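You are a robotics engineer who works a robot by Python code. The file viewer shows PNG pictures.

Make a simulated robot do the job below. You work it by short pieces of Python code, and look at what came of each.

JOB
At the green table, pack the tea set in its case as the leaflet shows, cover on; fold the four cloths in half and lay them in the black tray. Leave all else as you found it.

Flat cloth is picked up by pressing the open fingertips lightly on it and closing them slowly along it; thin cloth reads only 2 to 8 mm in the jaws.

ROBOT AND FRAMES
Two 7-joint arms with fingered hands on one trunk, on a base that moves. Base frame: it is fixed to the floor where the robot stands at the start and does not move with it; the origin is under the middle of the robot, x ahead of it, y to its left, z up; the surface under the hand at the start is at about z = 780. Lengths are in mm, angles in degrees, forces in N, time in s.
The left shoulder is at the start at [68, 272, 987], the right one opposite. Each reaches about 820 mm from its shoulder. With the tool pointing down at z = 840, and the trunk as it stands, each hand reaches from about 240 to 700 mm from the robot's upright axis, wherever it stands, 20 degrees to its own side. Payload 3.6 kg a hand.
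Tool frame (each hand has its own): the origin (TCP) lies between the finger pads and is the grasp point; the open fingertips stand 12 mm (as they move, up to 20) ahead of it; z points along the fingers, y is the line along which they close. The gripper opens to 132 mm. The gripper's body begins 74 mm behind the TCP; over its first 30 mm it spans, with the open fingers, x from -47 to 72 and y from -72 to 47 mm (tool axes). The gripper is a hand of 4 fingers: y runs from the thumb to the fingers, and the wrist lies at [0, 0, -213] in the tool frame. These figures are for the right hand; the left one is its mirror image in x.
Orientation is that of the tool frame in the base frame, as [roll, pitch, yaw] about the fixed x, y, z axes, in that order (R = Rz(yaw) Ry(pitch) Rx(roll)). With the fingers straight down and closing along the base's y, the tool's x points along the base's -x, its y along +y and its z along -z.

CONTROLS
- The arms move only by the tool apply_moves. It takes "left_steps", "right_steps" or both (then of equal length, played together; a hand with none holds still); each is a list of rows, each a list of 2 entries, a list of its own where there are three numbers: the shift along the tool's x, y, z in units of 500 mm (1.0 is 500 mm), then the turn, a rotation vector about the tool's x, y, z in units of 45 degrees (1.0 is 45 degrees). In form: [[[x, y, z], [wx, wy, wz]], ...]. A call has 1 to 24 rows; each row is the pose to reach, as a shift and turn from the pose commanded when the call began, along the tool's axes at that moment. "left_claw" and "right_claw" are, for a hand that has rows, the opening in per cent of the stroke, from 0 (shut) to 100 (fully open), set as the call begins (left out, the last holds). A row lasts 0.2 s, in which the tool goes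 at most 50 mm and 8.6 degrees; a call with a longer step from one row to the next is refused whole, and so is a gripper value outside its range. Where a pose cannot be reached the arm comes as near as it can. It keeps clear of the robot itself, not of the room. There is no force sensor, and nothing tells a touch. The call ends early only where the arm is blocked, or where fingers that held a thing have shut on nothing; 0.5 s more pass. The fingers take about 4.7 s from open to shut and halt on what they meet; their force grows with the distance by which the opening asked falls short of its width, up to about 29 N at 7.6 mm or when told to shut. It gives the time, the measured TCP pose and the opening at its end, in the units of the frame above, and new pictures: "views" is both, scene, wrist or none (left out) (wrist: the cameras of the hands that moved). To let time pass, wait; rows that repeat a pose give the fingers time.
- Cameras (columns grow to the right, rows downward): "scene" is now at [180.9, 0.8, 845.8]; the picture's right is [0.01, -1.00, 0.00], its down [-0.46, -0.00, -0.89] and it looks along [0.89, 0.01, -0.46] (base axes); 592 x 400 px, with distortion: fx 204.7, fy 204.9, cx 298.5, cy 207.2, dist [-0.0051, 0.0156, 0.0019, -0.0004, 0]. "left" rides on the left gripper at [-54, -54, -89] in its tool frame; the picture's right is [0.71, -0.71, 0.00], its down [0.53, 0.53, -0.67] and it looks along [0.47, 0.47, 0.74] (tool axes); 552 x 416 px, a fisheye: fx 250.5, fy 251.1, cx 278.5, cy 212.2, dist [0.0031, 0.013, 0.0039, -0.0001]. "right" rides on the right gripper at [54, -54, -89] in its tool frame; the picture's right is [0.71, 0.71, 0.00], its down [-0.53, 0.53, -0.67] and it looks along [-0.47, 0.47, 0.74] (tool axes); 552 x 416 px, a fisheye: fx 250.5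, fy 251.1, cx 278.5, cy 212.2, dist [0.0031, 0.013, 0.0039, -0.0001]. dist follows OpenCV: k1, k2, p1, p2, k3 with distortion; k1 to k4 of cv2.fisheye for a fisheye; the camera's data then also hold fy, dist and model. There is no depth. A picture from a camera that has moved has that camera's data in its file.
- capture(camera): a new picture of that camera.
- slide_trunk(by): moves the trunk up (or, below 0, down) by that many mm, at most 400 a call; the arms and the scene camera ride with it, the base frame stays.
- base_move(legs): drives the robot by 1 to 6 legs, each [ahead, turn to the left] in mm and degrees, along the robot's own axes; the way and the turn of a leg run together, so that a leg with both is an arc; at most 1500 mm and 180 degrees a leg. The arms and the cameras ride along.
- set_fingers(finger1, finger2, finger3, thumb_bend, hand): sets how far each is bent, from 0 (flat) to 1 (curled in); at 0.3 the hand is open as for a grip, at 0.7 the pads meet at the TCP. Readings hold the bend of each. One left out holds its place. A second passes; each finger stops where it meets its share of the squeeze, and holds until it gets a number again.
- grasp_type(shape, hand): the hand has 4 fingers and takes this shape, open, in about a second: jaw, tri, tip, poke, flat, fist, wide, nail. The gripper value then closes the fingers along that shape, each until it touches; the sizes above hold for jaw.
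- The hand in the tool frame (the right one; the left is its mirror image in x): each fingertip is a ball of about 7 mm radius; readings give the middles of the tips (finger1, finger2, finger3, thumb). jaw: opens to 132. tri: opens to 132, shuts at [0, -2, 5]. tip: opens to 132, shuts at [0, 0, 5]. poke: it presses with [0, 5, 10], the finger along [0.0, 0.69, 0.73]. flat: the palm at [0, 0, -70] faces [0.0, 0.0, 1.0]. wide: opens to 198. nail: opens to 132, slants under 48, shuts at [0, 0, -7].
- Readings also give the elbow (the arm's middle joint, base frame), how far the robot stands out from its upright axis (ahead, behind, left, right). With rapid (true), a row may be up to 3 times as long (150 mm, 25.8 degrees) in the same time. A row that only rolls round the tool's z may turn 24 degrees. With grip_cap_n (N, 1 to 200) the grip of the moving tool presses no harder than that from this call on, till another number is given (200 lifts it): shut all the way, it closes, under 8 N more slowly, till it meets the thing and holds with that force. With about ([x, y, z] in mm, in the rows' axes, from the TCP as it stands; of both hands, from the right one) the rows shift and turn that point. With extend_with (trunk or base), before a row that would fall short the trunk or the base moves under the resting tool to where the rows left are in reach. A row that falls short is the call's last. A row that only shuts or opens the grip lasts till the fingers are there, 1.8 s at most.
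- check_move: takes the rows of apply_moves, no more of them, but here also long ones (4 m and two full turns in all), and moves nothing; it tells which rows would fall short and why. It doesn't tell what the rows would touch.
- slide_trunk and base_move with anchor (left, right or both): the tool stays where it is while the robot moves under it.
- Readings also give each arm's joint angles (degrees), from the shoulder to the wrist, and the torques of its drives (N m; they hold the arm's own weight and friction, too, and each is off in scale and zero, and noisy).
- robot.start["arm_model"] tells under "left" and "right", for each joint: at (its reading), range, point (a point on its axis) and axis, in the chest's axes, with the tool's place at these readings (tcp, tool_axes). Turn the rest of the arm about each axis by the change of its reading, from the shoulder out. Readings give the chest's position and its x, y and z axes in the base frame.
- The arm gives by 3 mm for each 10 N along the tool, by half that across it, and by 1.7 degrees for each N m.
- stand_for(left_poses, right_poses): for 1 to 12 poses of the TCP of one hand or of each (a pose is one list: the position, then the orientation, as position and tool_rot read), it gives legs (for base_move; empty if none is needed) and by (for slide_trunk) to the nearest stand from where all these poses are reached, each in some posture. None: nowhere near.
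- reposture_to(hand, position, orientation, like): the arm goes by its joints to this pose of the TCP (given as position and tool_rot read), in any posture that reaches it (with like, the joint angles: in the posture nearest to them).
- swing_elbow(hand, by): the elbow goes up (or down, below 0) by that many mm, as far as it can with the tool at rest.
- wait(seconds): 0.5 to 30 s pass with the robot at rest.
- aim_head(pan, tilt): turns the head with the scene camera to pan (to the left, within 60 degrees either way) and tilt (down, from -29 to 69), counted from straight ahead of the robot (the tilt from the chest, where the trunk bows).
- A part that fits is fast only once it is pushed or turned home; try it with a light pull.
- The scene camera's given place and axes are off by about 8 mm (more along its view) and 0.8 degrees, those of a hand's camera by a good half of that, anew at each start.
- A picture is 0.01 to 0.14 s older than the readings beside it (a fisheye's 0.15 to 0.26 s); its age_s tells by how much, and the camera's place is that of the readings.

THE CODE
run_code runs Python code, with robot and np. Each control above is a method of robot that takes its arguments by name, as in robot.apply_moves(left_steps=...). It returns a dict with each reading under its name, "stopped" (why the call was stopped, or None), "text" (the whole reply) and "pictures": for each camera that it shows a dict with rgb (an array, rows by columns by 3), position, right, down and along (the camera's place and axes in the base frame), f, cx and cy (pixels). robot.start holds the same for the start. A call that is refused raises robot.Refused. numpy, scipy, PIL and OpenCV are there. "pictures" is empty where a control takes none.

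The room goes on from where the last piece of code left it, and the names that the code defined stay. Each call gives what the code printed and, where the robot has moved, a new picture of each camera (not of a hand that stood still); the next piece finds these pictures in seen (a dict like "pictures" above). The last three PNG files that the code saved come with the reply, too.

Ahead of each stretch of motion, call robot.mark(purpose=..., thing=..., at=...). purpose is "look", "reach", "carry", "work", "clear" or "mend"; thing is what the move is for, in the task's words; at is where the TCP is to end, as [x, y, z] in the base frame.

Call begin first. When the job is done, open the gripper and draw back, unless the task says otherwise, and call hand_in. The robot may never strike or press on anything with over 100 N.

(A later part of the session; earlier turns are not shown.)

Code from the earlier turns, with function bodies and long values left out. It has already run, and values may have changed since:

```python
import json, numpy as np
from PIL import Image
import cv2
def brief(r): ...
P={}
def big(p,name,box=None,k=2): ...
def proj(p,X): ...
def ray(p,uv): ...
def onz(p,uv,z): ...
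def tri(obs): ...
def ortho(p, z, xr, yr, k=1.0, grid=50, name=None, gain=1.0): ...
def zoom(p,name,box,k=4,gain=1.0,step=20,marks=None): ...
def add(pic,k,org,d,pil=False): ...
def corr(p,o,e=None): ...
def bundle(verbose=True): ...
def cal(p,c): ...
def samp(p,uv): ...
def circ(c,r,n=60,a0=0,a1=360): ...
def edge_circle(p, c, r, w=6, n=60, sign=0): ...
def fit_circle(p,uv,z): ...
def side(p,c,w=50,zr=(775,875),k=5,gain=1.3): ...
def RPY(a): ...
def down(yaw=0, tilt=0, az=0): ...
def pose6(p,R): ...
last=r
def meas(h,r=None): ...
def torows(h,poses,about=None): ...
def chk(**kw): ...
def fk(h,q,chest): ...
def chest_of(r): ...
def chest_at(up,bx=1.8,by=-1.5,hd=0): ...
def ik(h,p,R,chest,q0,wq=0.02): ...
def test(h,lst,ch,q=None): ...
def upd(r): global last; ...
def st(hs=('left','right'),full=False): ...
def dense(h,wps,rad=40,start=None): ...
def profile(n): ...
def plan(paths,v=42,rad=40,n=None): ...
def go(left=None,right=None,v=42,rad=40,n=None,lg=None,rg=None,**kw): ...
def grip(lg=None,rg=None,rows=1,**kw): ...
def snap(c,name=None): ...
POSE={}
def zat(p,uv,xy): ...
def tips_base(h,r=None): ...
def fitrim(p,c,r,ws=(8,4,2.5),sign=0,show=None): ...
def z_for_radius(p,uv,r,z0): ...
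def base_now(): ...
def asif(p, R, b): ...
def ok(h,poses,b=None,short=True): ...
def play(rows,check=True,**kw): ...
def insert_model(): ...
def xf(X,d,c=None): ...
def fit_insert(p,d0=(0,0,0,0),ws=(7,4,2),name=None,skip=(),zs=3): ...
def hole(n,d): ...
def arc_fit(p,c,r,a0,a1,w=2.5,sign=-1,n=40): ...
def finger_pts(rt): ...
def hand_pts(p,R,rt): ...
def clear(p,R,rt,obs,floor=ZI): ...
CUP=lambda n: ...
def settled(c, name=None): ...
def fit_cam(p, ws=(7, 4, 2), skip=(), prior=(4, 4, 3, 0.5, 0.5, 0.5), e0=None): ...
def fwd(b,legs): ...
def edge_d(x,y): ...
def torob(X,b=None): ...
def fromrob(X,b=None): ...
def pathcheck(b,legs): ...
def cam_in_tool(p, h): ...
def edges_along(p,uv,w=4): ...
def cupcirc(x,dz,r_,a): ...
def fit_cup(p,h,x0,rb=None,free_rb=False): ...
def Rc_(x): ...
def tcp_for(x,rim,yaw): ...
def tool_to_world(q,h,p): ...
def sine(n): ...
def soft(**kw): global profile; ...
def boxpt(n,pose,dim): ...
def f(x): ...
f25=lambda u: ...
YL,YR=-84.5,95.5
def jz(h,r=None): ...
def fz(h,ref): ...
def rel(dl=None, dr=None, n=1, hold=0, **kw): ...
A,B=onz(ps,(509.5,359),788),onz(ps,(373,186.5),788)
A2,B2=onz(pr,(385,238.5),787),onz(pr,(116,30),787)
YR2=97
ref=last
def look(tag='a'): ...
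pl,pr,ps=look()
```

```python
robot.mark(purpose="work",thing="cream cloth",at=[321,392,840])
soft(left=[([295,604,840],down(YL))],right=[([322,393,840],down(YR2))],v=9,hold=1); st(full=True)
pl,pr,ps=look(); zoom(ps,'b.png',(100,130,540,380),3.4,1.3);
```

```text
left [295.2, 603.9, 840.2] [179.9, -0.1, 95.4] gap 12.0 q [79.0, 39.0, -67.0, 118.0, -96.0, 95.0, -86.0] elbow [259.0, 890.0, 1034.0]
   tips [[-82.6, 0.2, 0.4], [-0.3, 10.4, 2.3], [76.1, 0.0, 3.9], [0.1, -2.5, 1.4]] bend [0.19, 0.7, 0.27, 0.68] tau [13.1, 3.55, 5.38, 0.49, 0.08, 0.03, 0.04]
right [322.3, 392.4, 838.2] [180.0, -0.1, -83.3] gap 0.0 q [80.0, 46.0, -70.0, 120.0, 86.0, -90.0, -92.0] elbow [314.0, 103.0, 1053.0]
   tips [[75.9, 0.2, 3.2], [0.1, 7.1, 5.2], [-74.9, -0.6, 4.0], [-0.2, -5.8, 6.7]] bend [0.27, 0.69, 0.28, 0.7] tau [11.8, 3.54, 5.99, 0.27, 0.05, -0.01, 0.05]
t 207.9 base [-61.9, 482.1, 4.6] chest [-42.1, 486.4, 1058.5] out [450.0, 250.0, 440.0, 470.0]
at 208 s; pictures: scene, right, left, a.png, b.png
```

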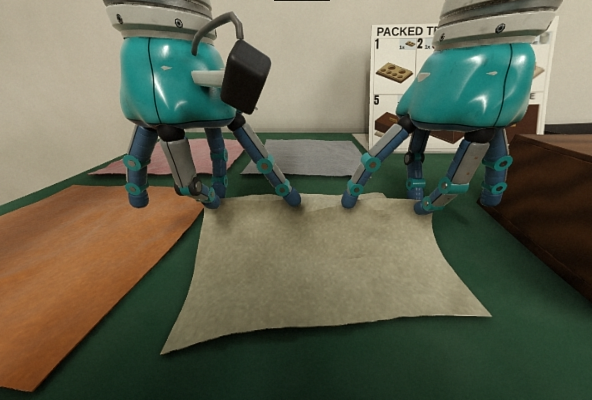

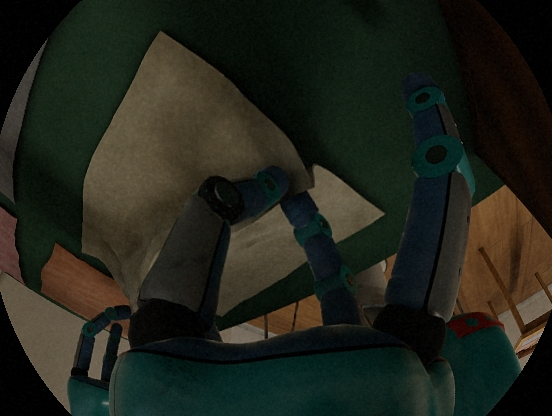

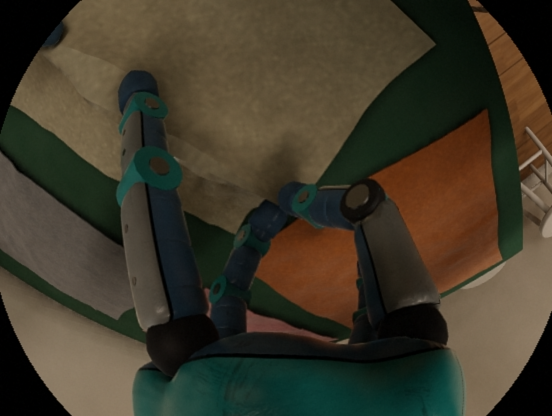

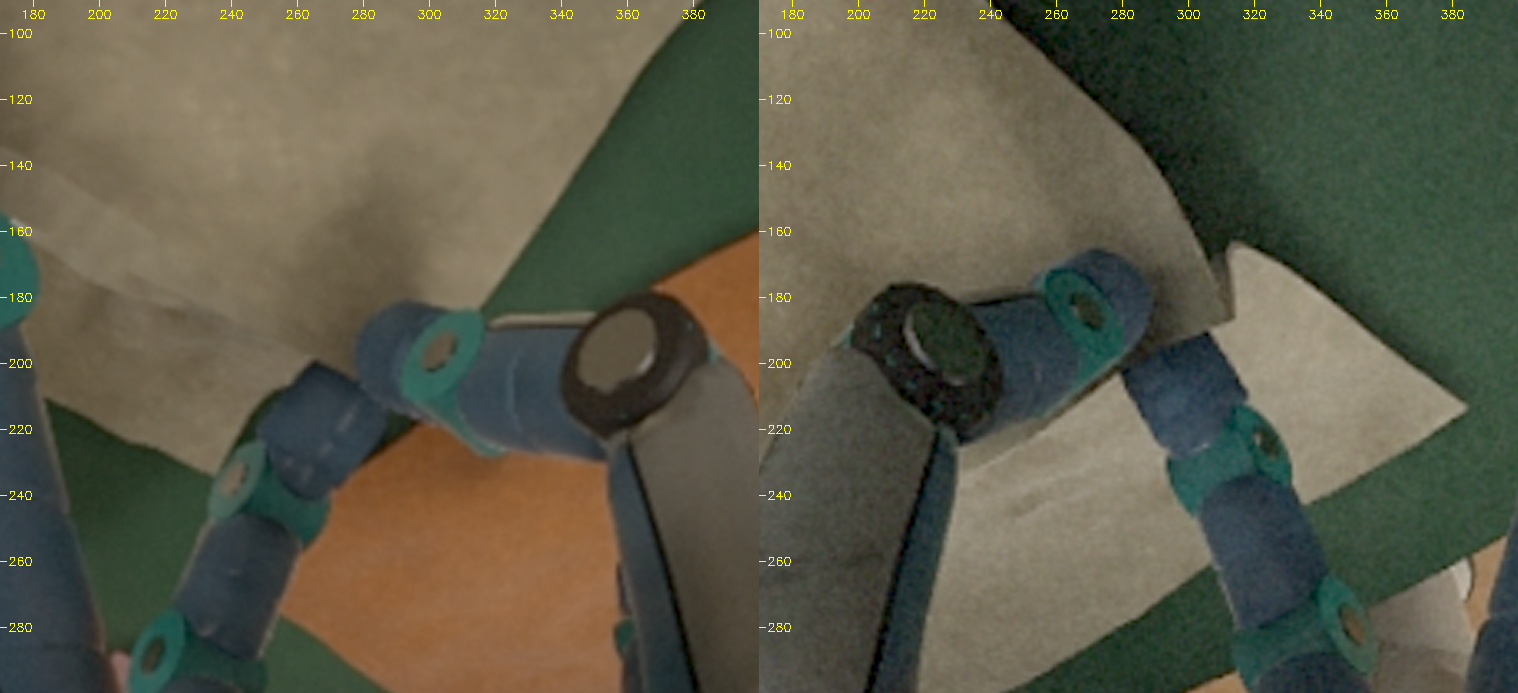

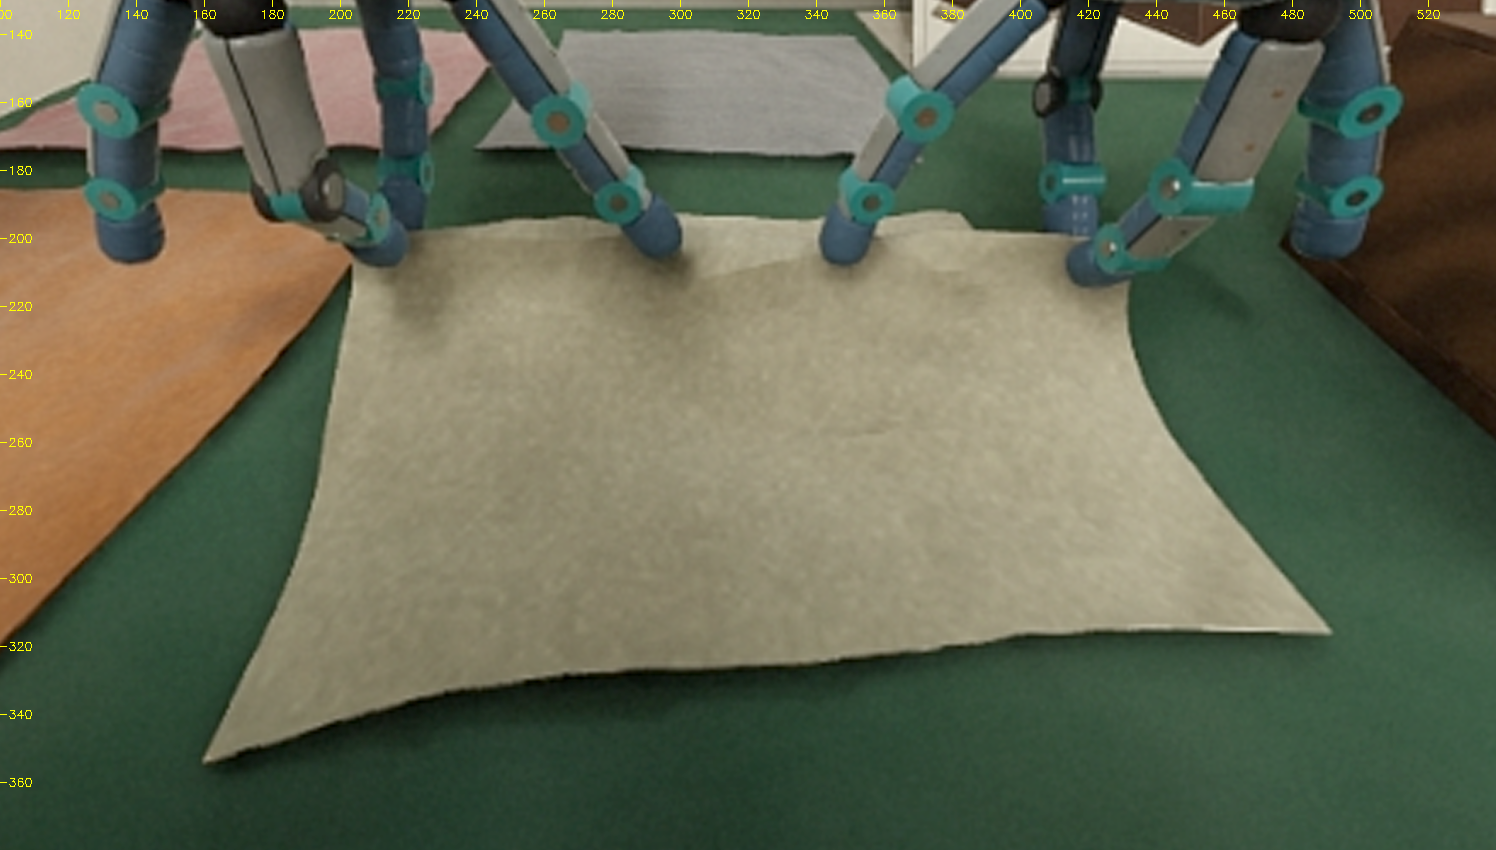

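```python
robot.mark(purpose="work",thing="cream cloth",at=[322,391,975])
soft(left=[([297,604.5,975],down(YL))],right=[([321,391.5,975],down(YR2))],v=22,hold=1); st(full=True)
pl,pr,ps=look()
```

```text
left [296.9, 604.3, 975.0] [180.0, 0.0, 95.7] gap 11.9 q [98.0, 44.0, -62.0, 114.0, -74.0, 98.0, -87.0] elbow [256.0, 887.0, 1143.0]
   tips [[-82.6, 0.2, 0.4], [-0.3, 10.4, 2.3], [76.1, 0.0, 3.9], [0.1, -2.5, 1.4]] bend [0.19, 0.7, 0.27, 0.68] tau [12.73, 3.71, 5.53, -1.08, 0.02, 0.02, 0.07]
right [321.1, 391.0, 975.4] [179.9, 0.1, -82.7] gap 0.0 q [93.0, 50.0, -58.0, 117.0, 105.0, -101.0, -93.0] elbow [312.0, 108.0, 1128.0]
   tips [[75.9, 0.2, 3.2], [0.1, 7.1, 5.2], [-74.9, -0.6, 4.0], [-0.2, -5.8, 6.7]] bend [0.27, 0.69, 0.28, 0.7] tau [12.06, 3.83, 5.81, -0.97, 0.02, 0.02, 0.06]
t 210.4 base [-61.9, 482.1, 4.6] chest [-41.7, 486.1, 1056.6] out [450.0, 250.0, 440.0, 470.0]
at 211 s; pictures: scene, right, left, a.png
```

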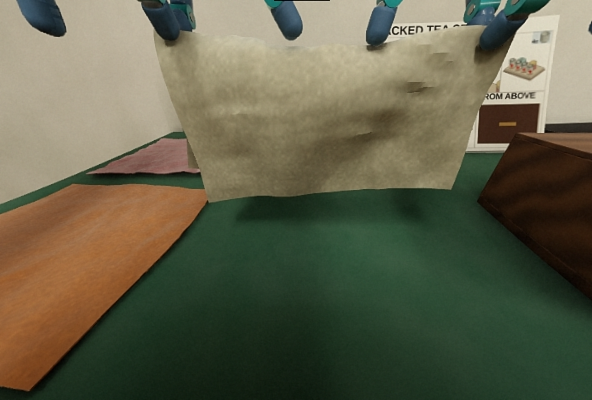

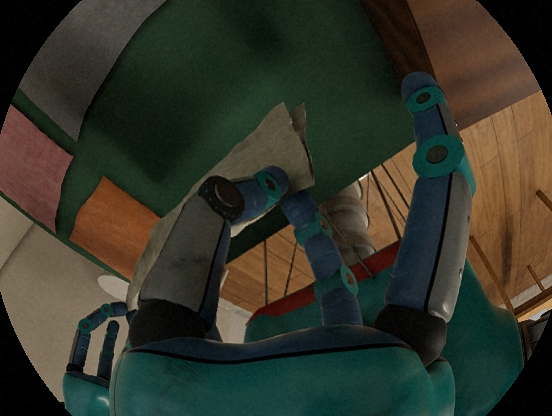

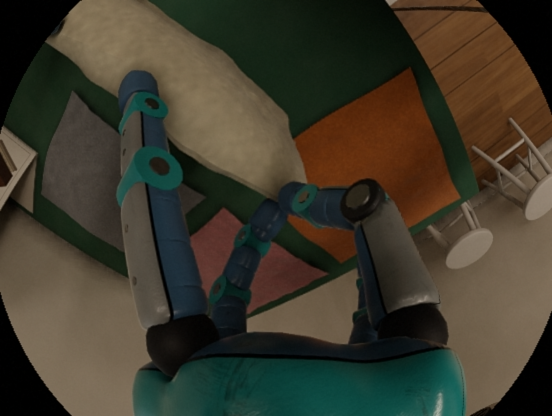

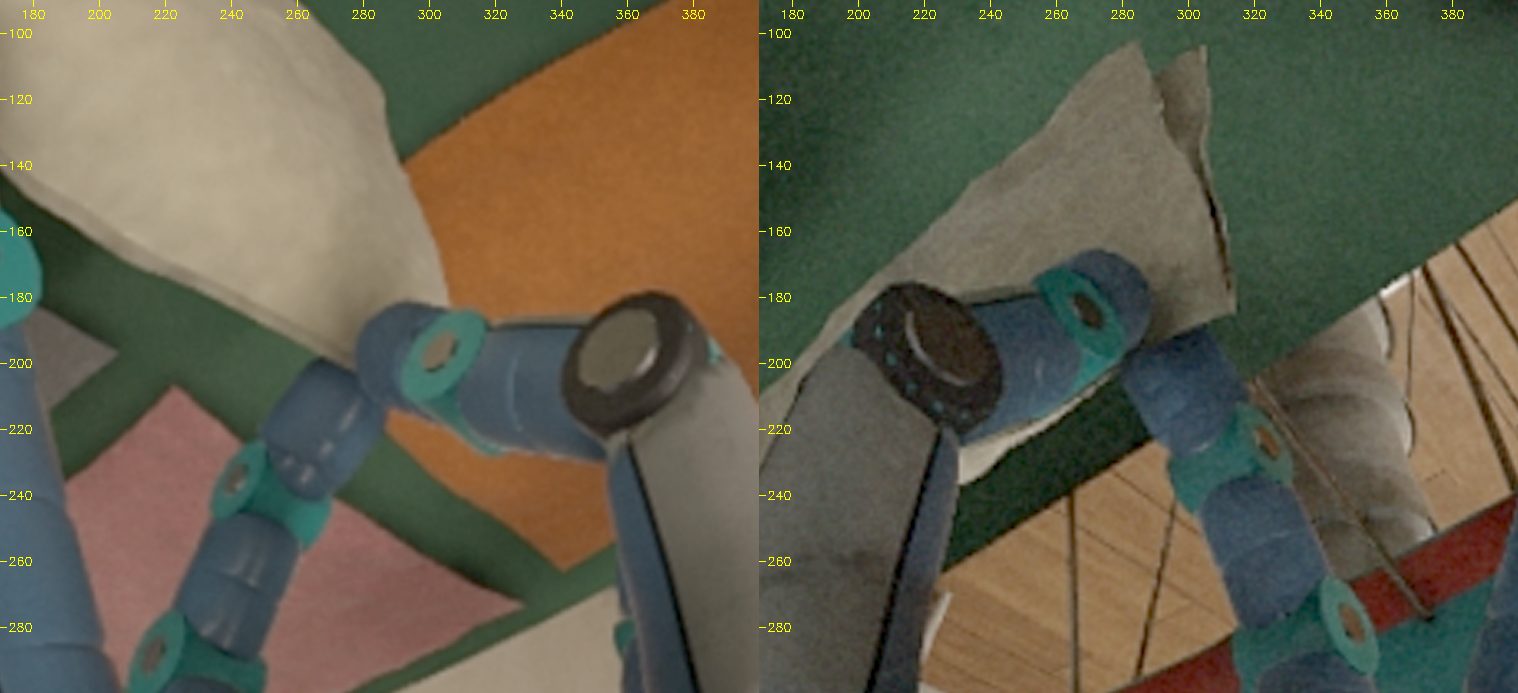

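```python
P['s47'],P['l35'],P['r35']=seen['scene'],seen['left'],seen['right']
ps=cal(seen['scene'],'s'); pl=cal(seen['left'],'l'); pr=cal(seen['right'],'r')
zoom(ps,'a.png',(130,10,530,230),3.8,1.3)
zoom(pl,'b.png',(30,0,330,220),4.5,1.5)
def onplane(p,uv,p0,n):
    d=ray(p,uv); return p['position']+d*(((np.array(p0)-p['position'])@n)/(d@n))
a,b=meas('left')[0],meas('right')[0]; n=np.cross(a-b,[0,0,1]); n/=np.linalg.norm(n)
for uv in ((208,202),(452,189),(188,168),(154,33),(510,35),(320,50)): print(uv,onplane(ps,uv,a,n).round())
print(tri([(ps,(452,189)),(pr,(305,103.5))]),tri([(ps,(452,189)),(pr,(284.5,102))]))
```

```text
(208, 202) [296. 614. 831.]
(452, 189) [325. 357. 845.]
(188, 168) [295. 624. 870.]
(154, 33) [295. 618. 969.]
(510, 35) [324. 369. 968.]
(320, 50) [308. 503. 962.]
(array([313.57017315, 368.7948079 , 851.54346565]), [array([-4.2, -0.8]), array([ 4. , -0.1])]) (array([320.0203458 , 375.03848922, 851.10974885]), [array([-14.1,  -3.6]), array([14.3, -0.4])])
at 211 s; pictures: a.png, b.png
```

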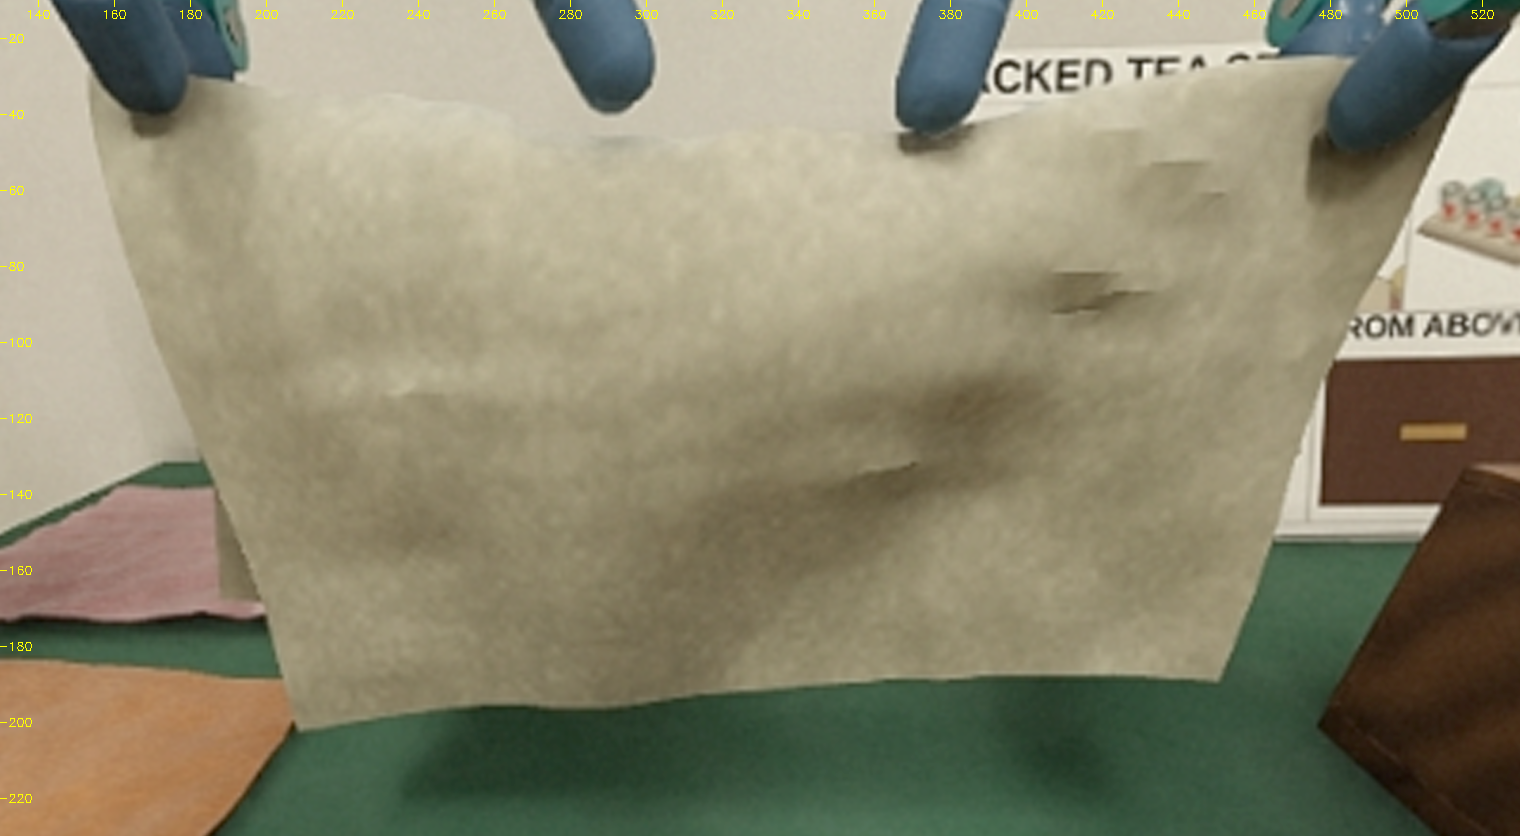

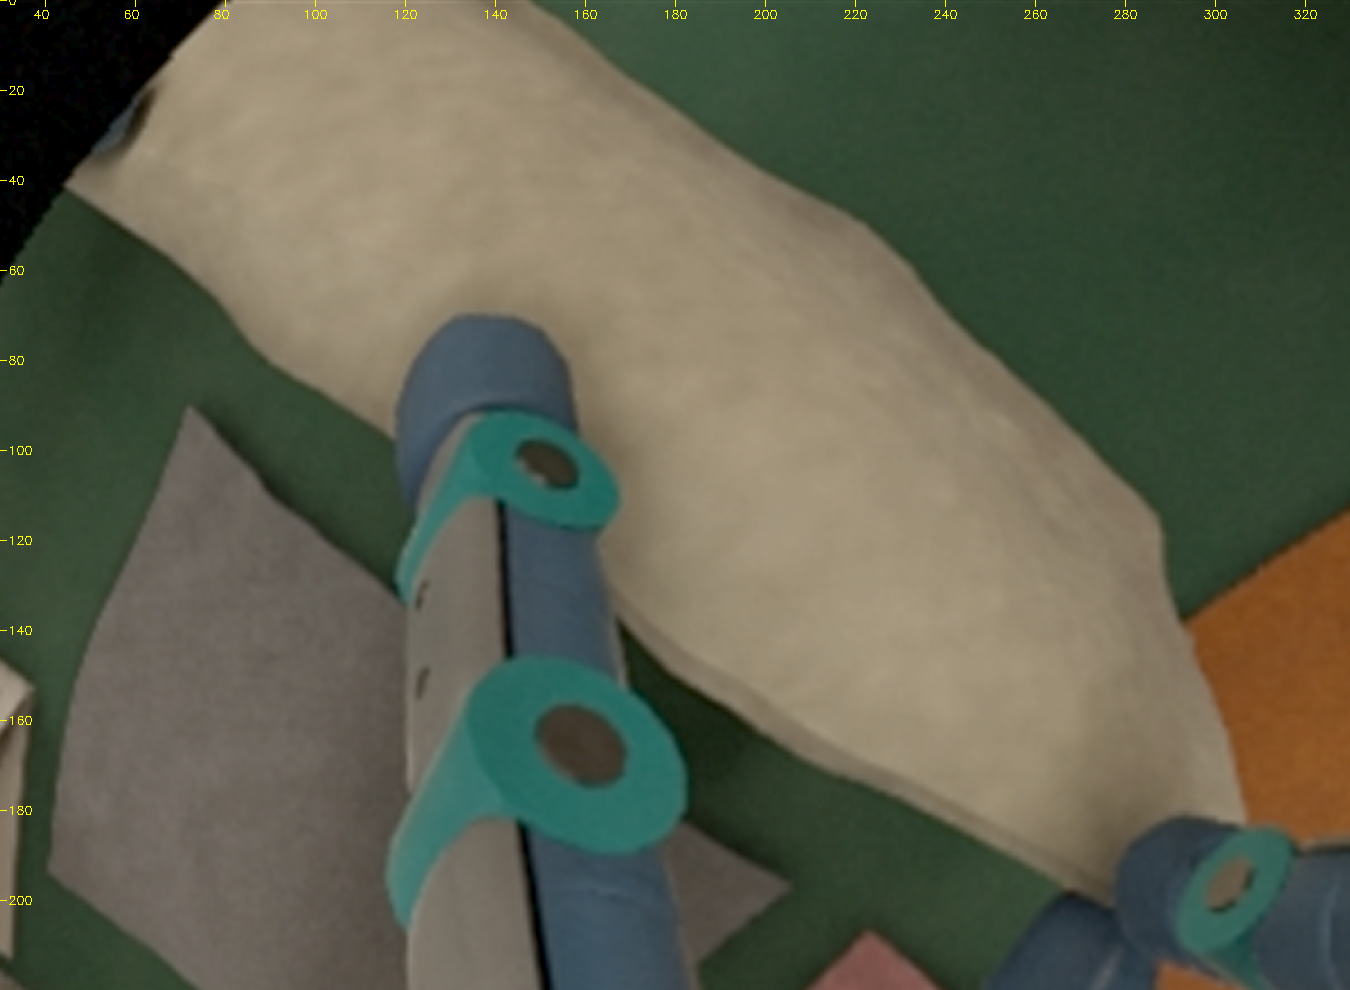

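```python
def sag(p,b,xr=(-300,300),zr=(200,1150),k=0.9,y=0):
    X,Z=np.meshgrid(np.arange(xr[0],xr[1],1/k),np.arange(zr[1],zr[0],-1/k))
    W=fromrob(np.stack([X,np.full_like(X,y),Z],-1).reshape(-1,3),b).reshape(X.shape+(3,))
    uv=np.nan_to_num(proj(p,W)).astype(np.float32); im=cv2.remap(p['rgb'],uv[...,0],uv[...,1],cv2.INTER_CUBIC); im=(255*(im/255.)**(1/1.6)).astype(np.uint8)
    for x in range(-200,301,100): cv2.line(im,(int((x-xr[0])*k),0),(int((x-xr[0])*k),im.shape[0]),(255,255,0),1); cv2.putText(im,str(x),(int((x-xr[0])*k),12),0,.4,(255,0,255),1)
    for z in (400,600,750,787,900): cv2.line(im,(0,int((zr[1]-z)*k)),(im.shape[1],int((zr[1]-z)*k)),(255,255,0),1); cv2.putText(im,str(z),(2,int((zr[1]-z)*k)),0,.4,(255,0,255),1)
    return im
Image.fromarray(np.hstack([sag(cal(P['l1'],'l'),(1.8,-1.5,0)),sag(cal(P['r16'],'r'),(-45,-23.6,5)),sag(cal(P['r19'],'r'),(-45,-23.6,5))])).save('a.png')
```

```text
at 211 s; pictures: a.png
```

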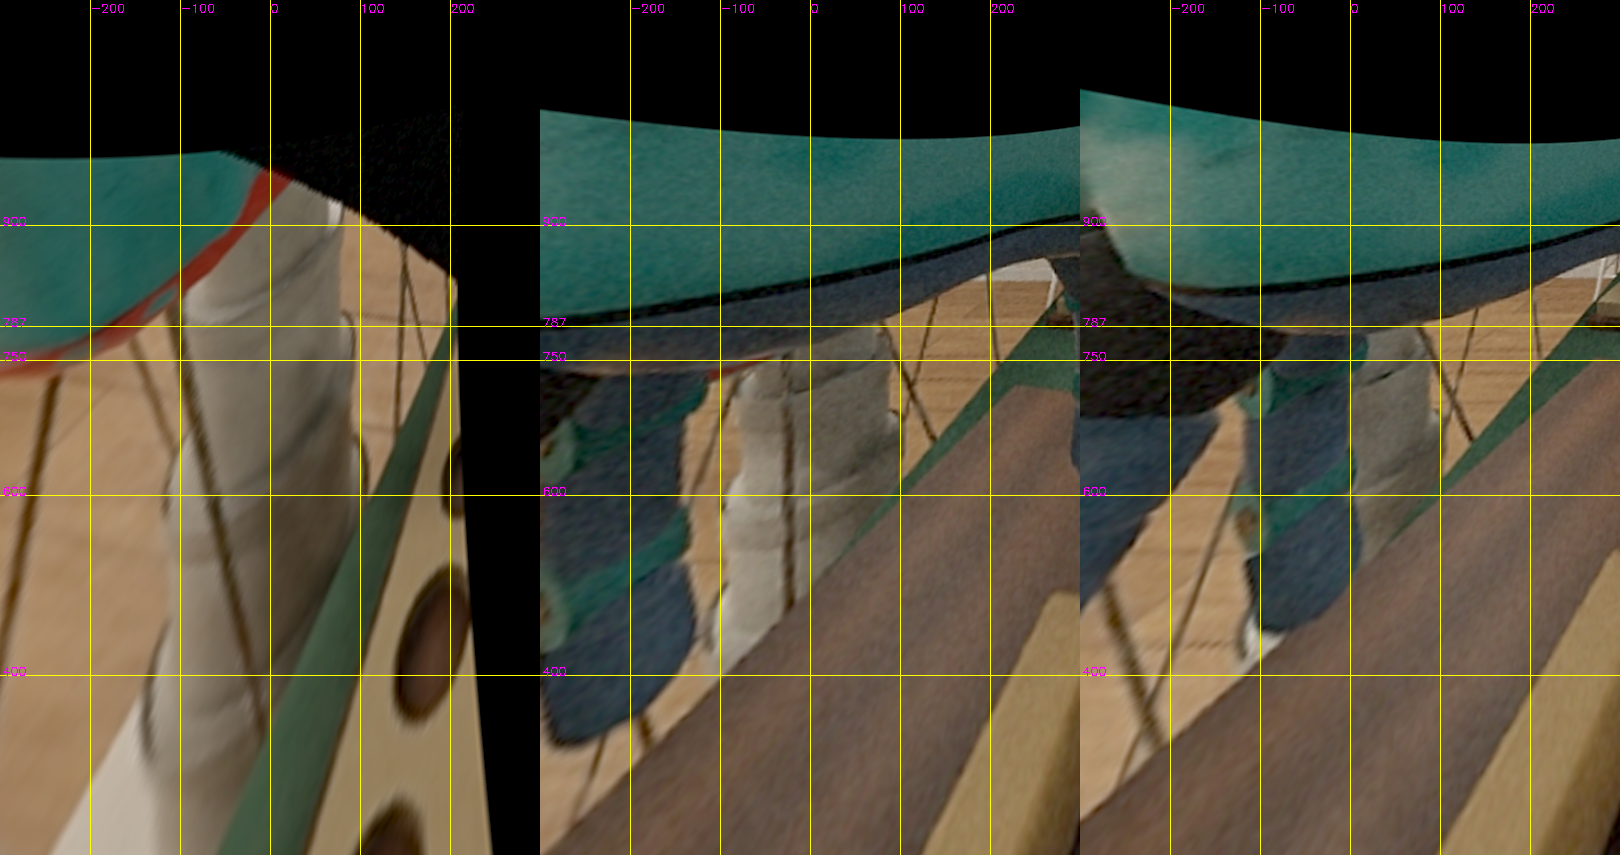

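```python
def sweep(b,legs,pts):
    # nearest approach of carried points (robot frame) to the case's outline
    fine=[]
    for d,a in legs: fine+=[[d/20,a/20]]*20
    m=1e9
    for bb in fwd(b,fine):
        for q in pts:
            w=torob(fromrob(q,bb),(310.3,122.2,-4.1)); m=min(m,np.hypot(max(abs(w[0])-92,0),max(abs(w[1])-136,0)))
    return round(m)
def hands_rob():
    a,b=torob(meas('left')[0]),torob(meas('right')[0]); e=(a-b)/np.linalg.norm(a-b)
    return [b+e*t for t in np.linspace(-25,np.linalg.norm(a-b)+25,6)]
legs=[[-90,-45],[40,-46],[720,0],[40,86.4]]
print(pathcheck(base_now(),legs),sweep(base_now(),legs,hands_rob()))
robot.mark(purpose="carry",thing="cream cloth",at=[450,-380,975])
r=upd(robot.base_move(legs=legs)); st(full=True)
```

```text
([[-145.0, 509.0, -40.0], [-128.0, 474.0, -86.0], [-83.0, -244.0, -86.0], [-56.0, -269.0, 0.0]], 'leg clearance', 87, 'min edge d', 212) 0
STOPPED: stopped in leg 4: the held thing left the tool; the commanded pose is now the measured one
left [311.1, -272.6, 974.4] [-179.8, 0.3, 77.5] gap 6.4 q [98.0, 45.0, -62.0, 114.0, -74.0, 98.0, -87.0] elbow [360.0, 10.0, 1141.0]
   tips [[-82.6, 0.2, 0.4], [0.3, 6.6, 2.4], [79.6, 0.3, 2.3], [0.3, -0.6, -0.4]] bend [0.2, 0.71, 0.23, 0.71] tau [12.86, 3.29, 5.42, -0.98, 0.05, -0.01, 0.06]
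right [268.5, -482.3, 974.8] [179.9, 0.1, -100.8] gap 0.0 q [93.0, 49.0, -58.0, 116.0, 105.0, -101.0, -93.0] elbow [172.0, -749.0, 1128.0]
   tips [[75.9, 0.2, 3.2], [0.1, 7.1, 5.2], [-74.9, -0.6, 4.0], [-0.2, -5.8, 6.7]] bend [0.27, 0.69, 0.28, 0.7] tau [11.85, 3.76, 5.88, -0.89, 0.06, 0.02, 0.04]
t 223.0 base [-64.2, -277.2, -13.5] chest [-47.9, -280.7, 1056.7] out [450.0, 250.0, 440.0, 470.0]
at 223 s; pictures: scene, right, left
```

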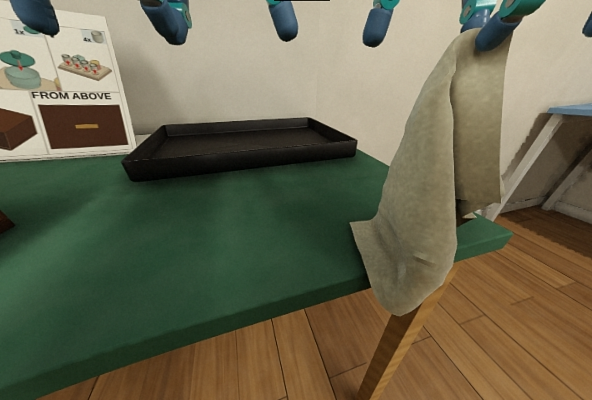

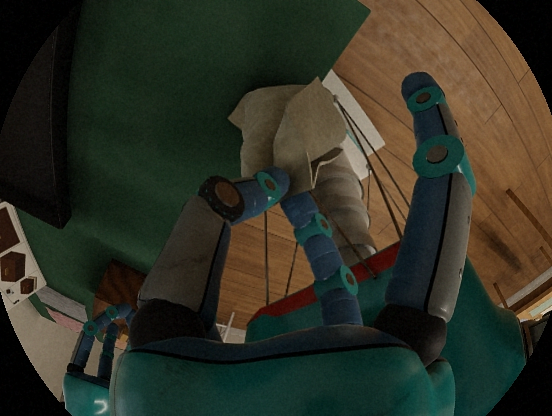

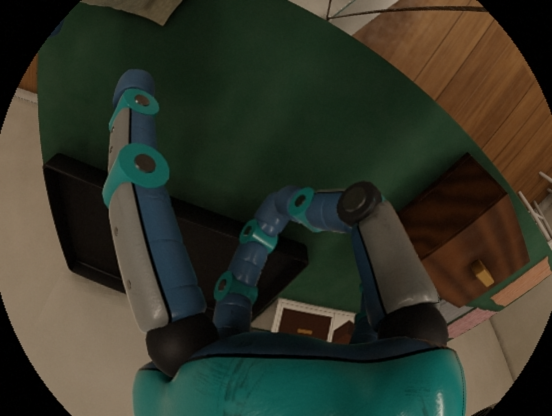

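```python
P['s48'],P['l36'],P['r36']=seen['scene'],seen['left'],seen['right']
for k in ('s48','l36','r36'): POSE[k]=last
ps=cal(seen['scene'],'s'); pl=cal(seen['left'],'l'); pr=cal(seen['right'],'r')
Image.fromarray(np.hstack([zoom(ps,None,(330,10,530,330),3.2,1.4),zoom(pr,None,(200,50,370,242),5.334,1.7)[:1024]])).save('a.png')
KB=lambda:[boxpt(n,np.array([310.3,122.2,795.3,0,0,-4.1]),(272,184,86.8)) for n in ('TNL','TNR','TFL','TFR','BNR','BFR')]
zoom(pl,'b.png',(380,130,552,330),5,1.6,marks=proj(pl,KB()));
```

```text
at 223 s; pictures: a.png, b.png
```

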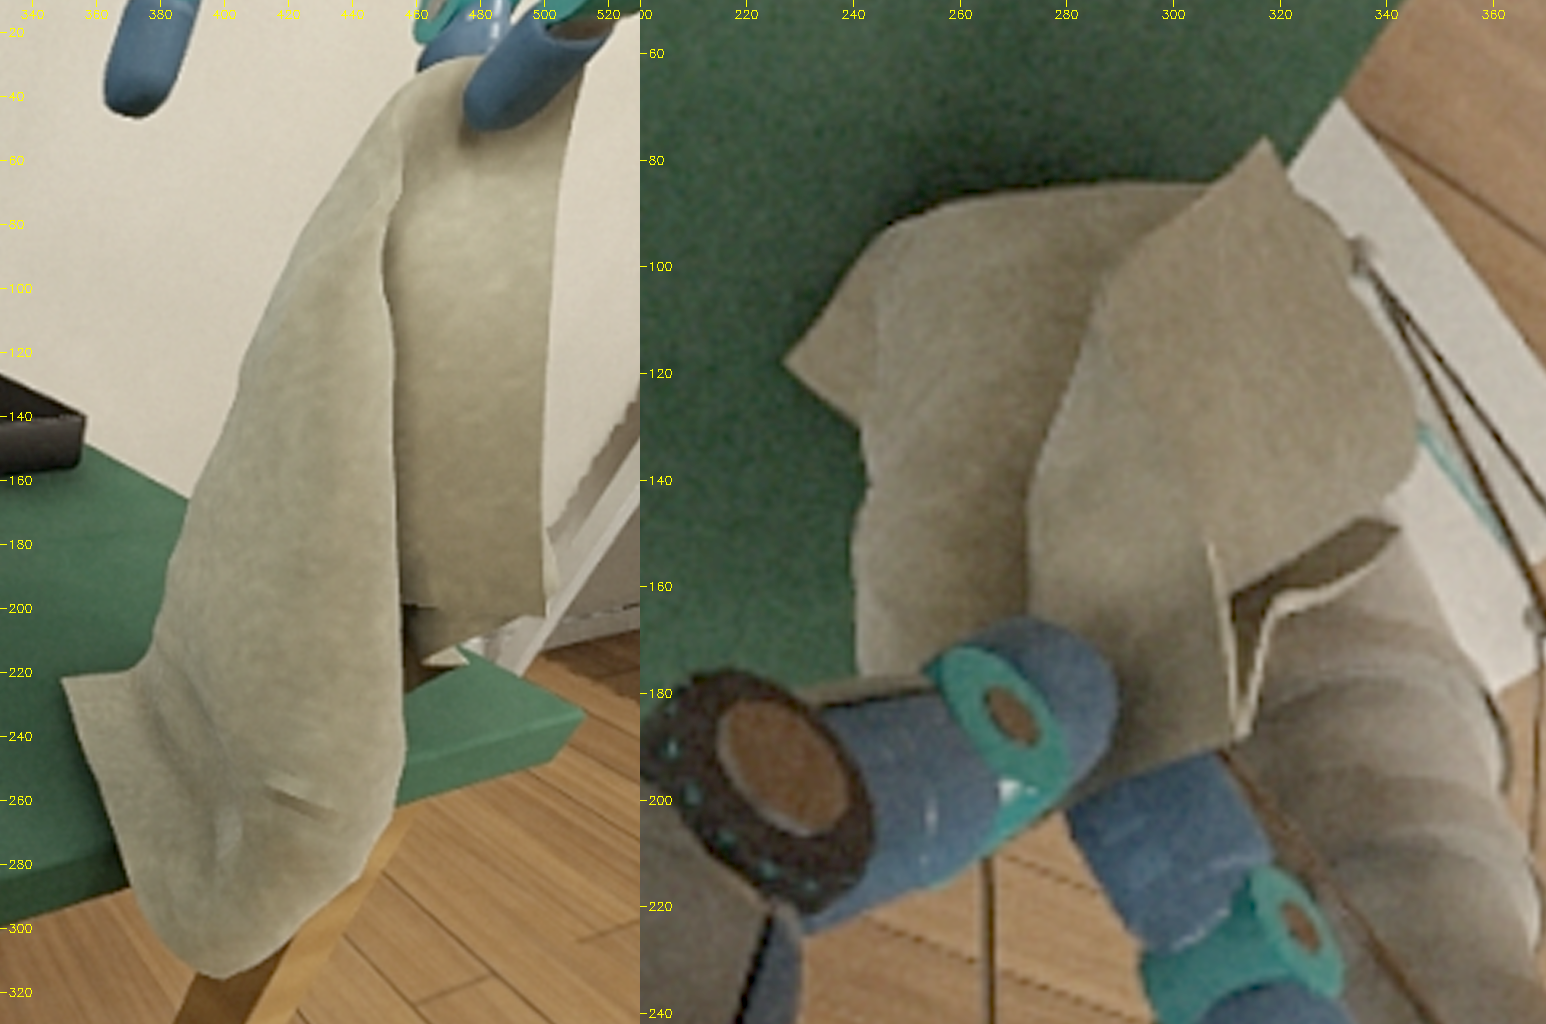

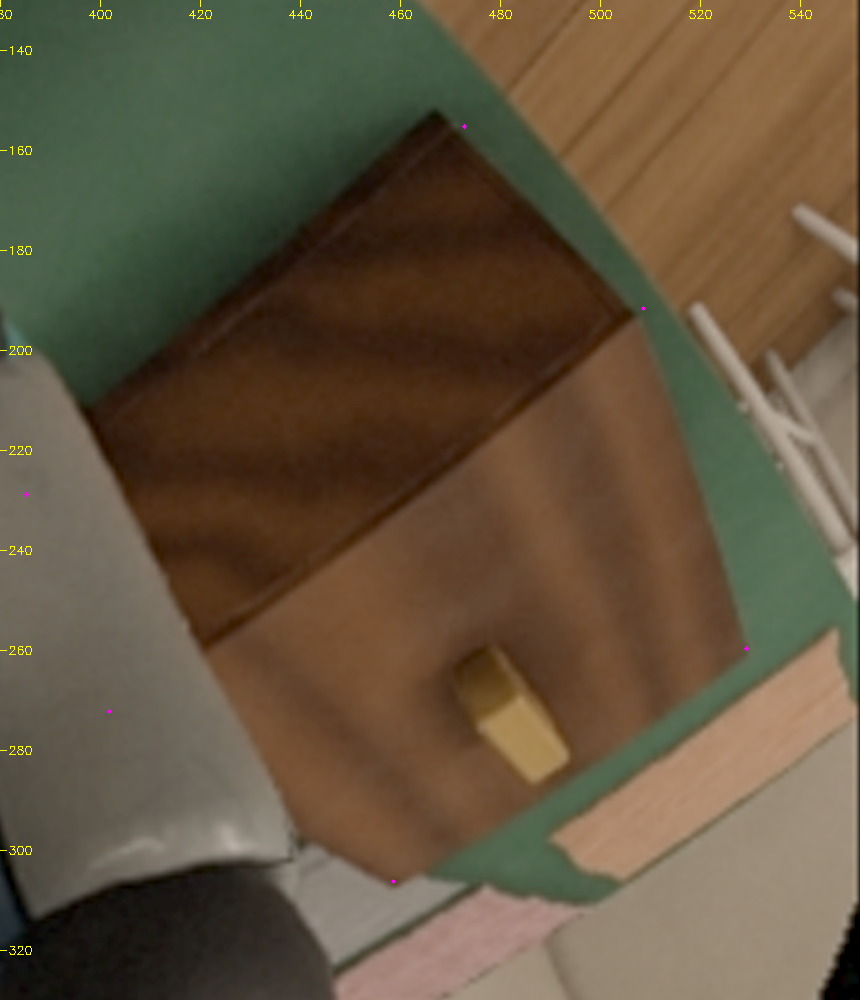

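```python
robot.mark(purpose="mend",thing="cream cloth",at=[365,-400,1085])
upd(robot.slide_trunk(by=105)); st()
soft(left=[([345,-120,1060],down(-95))],right=[([365,-400,1085],down(85))],v=20,hold=2); st(full=True)
r=upd(robot.aim_head(pan=0,tilt=35))
```

```text
left [311.4, -272.5, 1078.3] [-179.7, 0.3, 77.5] gap 0.0 q [90.0, 41.0, -56.0, 112.0, -78.0, 104.0, -87.0] elbow [355.0, 4.0, 1215.0]
right [269.0, -482.1, 1079.2] [179.7, 0.2, -100.8] gap 0.0 q [84.0, 43.0, -49.0, 114.0, 100.0, -110.0, -94.0] elbow [174.0, -736.0, 1192.0]
t 225.3 base [-64.2, -277.2, -13.5] chest [-56.7, -278.5, 1159.0] out [450.0, 250.0, 440.0, 460.0]
left [345.0, -119.7, 1060.4] [-180.0, 0.1, 85.1] gap 0.2 q [81.0, 72.0, -57.0, 125.0, -75.0, 97.0, -99.0] elbow [296.0, 163.0, 1230.0]
   tips [[-90.3, 0.0, -4.2], [0.6, 3.0, 5.0], [85.4, 0.4, -2.5], [-0.1, -7.1, 4.0]] bend [0.11, 0.72, 0.17, 0.69] tau [11.21, 3.24, 4.97, -1.09, 0.07, 0.03, 0.07]
right [364.6, -399.9, 1085.9] [-179.8, -0.3, -95.2] gap 0.0 q [98.0, 28.0, -64.0, 84.0, 98.0, -101.0, -111.0] elbow [214.0, -640.0, 1241.0]
   tips [[75.9, 0.2, 3.2], [0.1, 7.1, 5.2], [-74.9, -0.6, 4.0], [-0.2, -5.8, 6.7]] bend [0.27, 0.69, 0.28, 0.7] tau [13.65, 5.36, 6.11, -0.25, 0.06, 0.04, 0.07]
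t 228.6 base [-64.2, -277.2, -13.5] chest [-57.6, -278.4, 1162.3] out [530.0, 250.0, 580.0, 360.0]
at 230 s; pictures: scene, right, left
```

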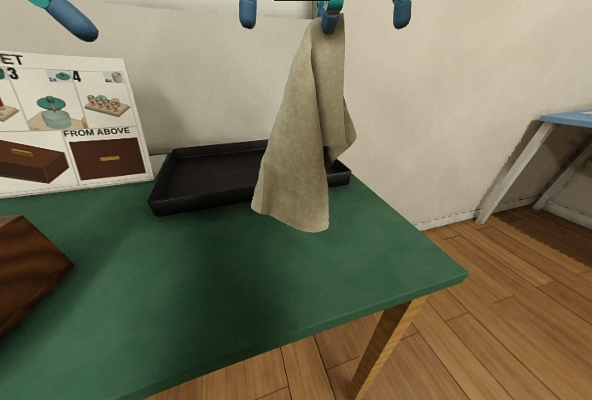

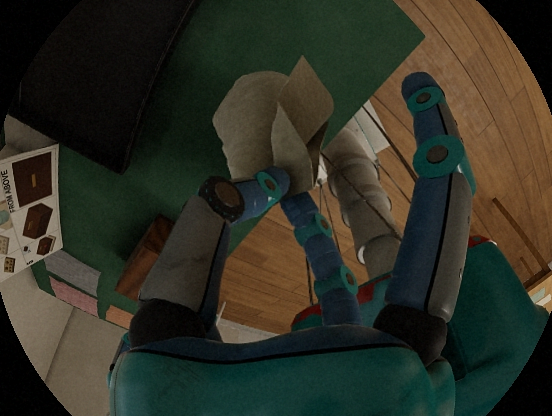

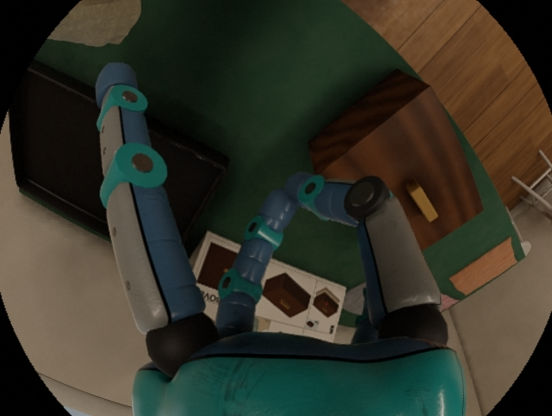

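```python
P['s49'],P['r37']=seen['scene'],seen['right']
ps=cal(seen['scene'],'s'); pr=cal(seen['right'],'r')
Image.fromarray(np.hstack([zoom(ps,None,(230,0,390,250),4,1.4),zoom(pr,None,(195,40,355,207),6,1.8)[:1000]])).save('a.png')
```

```text
at 230 s; pictures: a.png
```

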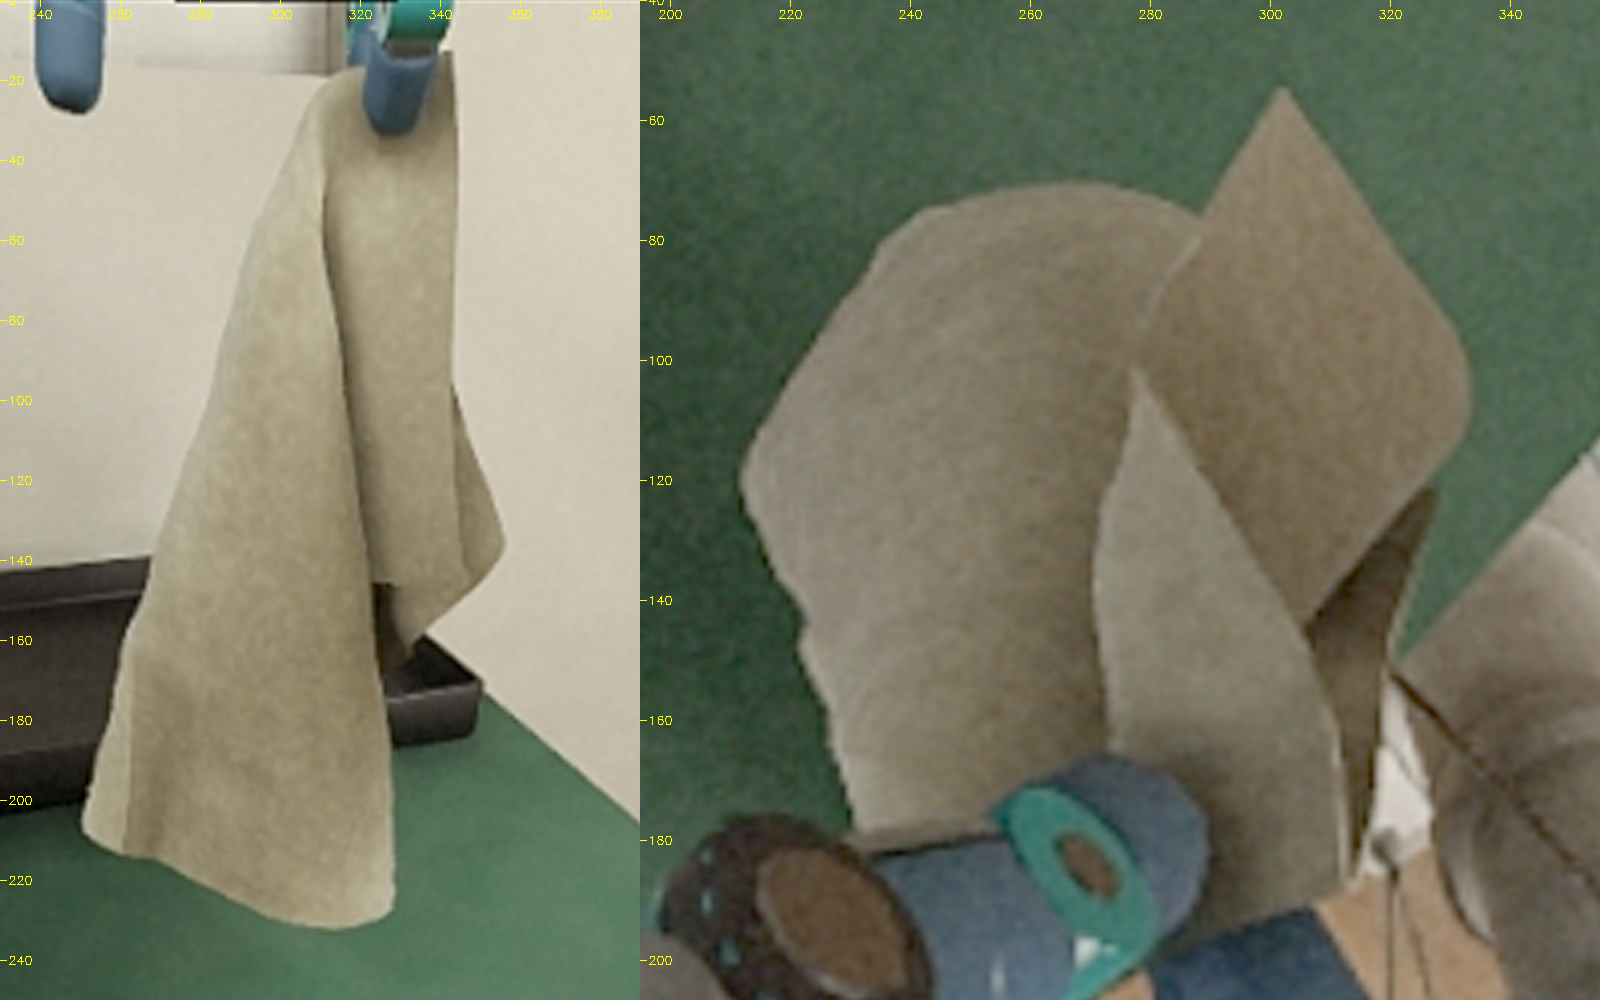

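```python
robot.mark(purpose="mend",thing="cream cloth",at=[365,-165,815])
soft(left=[([350,110,1030],down(-95))],right=[([372,-420,1060],down(88)),([368,-190,835],down(90)),([366,-165,815],down(90))],v=24,rad=20,hold=2); st(full=True)
ps=snap('scene','s50'); pr=snap('right','r38')
ortho(ps,790,(200,540),(-520,-60),3,grid=20,gain=1.4,name='a.png');
```

```text
Traceback (most recent call last):
  File "code90", line 3, in <module>
    soft(left=[([350,110,1030],down(-95))],right=[([372,-420,1060],down(88)),([368,-190,835],down(90)),([366,-165,815],down(90))],v=24,rad=20,hold=2); st(full=True)
    ~~~~^^^^^^^^^^^^^^^^^^^^^^^^^^^^^^^^^^^^^^^^^^^^^^^^^^^^^^^^^^^^^^^^^^^^^^^^^^^^^^^^^^^^^^^^^^^^^^^^^^^^^^^^^^^^^^^^^^^^^^^^^^^^^^^^^^^^^^^^^^^^^
  File "code63", line 8, in soft
    try: return go(**kw)
                ~~^^^^^^
  File "code13", line 52, in go
    return play(plan(paths,v,rad,n),claw=claw,**kw)
  File "code20", line 8, in play
    if 'fall short' in t: raise RuntimeError('NOT MOVED: '+t)
                          ^^^^^^^^^^^^^^^^^^^^^^^^^^^^^^^^^^^
RuntimeError: NOT MOVED: right hand would fall short: row 16, 17, 18, 19, 20, 21, 22, 23, 24 (row 16: the arm would meet the robot's body; short by 4.0 mm and 0.0 degrees; no clear posture reaches the last pose from here; it does with the tool turned by [30.0, 0.0, 0.0] degrees about the base axes; with extend_with the robot looks for a place from which the rows are in reach)
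left fingertips at the last pose, as now bent (base frame): [[343.0, 20.0, 1035.0], [354.0, 110.0, 1027.0], [359.0, 196.0, 1033.0], [344.0, 111.0, 1027.0]]
right fingertips at the last pose, as now bent (base frame): [[366.0, -241.0, 811.0], [358.0, -165.0, 809.0], [366.0, -90.0, 811.0], [371.0, -165.0, 809.0]]
at 230 s; pictures: scene
```

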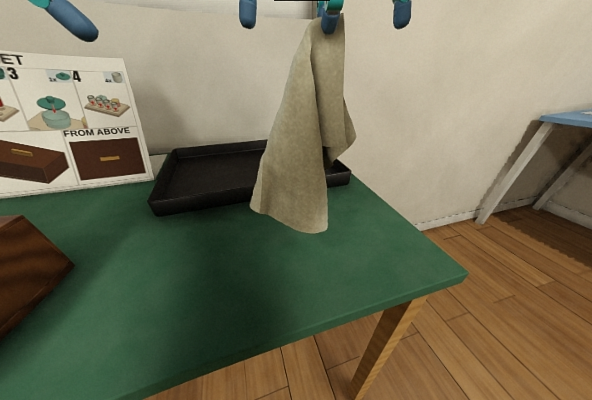

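```python
robot.mark(purpose="mend",thing="cream cloth",at=[366,-205,815])
r=upd(robot.base_move(legs=[[0,18.5]],anchor='right')); st()
soft(left=[([310,90,1030],down(-85))],right=[([378,-450,1065],down(92)),([368,-225,835],down(95)),([366,-200,815],down(95))],v=24,rad=20,hold=2); st(full=True)
ps=snap('scene','s50'); pr=snap('right','r38')
ortho(ps,790,(200,540),(-560,-100),3,grid=20,gain=1.4,name='a.png');
```

```text
left [274.1, 1.5, 1061.1] [180.0, 0.2, 103.8] gap 0.6 q [79.0, 75.0, -56.0, 125.0, -74.0, 97.0, -102.0] elbow [124.0, 246.0, 1230.0]
right [364.4, -400.1, 1085.8] [180.0, 0.0, -94.9] gap 0.0 q [91.0, 50.0, -60.0, 106.0, 102.0, -102.0, -93.0] elbow [297.0, -675.0, 1237.0]
t 234.1 base [-63.8, -291.4, 5.2] chest [-56.1, -294.7, 1162.3] out [480.0, 250.0, 590.0, 470.0]
left [310.0, 89.9, 1029.6] [-179.7, 0.0, 95.0] gap 0.6 q [70.0, 82.0, -56.0, 114.0, -80.0, 95.0, -131.0] elbow [84.0, 269.0, 1217.0]
   tips [[-90.3, 0.0, -4.2], [-0.3, 2.9, 4.2], [85.4, 0.4, -2.5], [-0.1, -7.1, 4.0]] bend [0.11, 0.72, 0.17, 0.69] tau [10.17, 5.62, 5.61, -0.49, 0.09, 0.04, 0.08]
right [365.8, -200.1, 815.0] [-179.9, -0.1, -85.2] gap 0.0 q [77.0, 6.0, -79.0, 66.0, 76.0, -80.0, -104.0] elbow [292.0, -475.0, 1085.0]
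   tips [[75.9, 0.2, 3.2], [0.1, 7.1, 5.2], [-74.9, -0.6, 4.0], [-0.2, -5.8, 6.7]] bend [0.27, 0.69, 0.28, 0.7] tau [13.16, 2.68, 5.42, 1.4, 0.04, 0.06, 0.06]
t 240.4 base [-63.8, -291.4, 5.2] chest [-55.8, -294.8, 1161.9] out [510.0, 260.0, 620.0, 350.0]
at 240 s; pictures: scene, right, left, a.png
```

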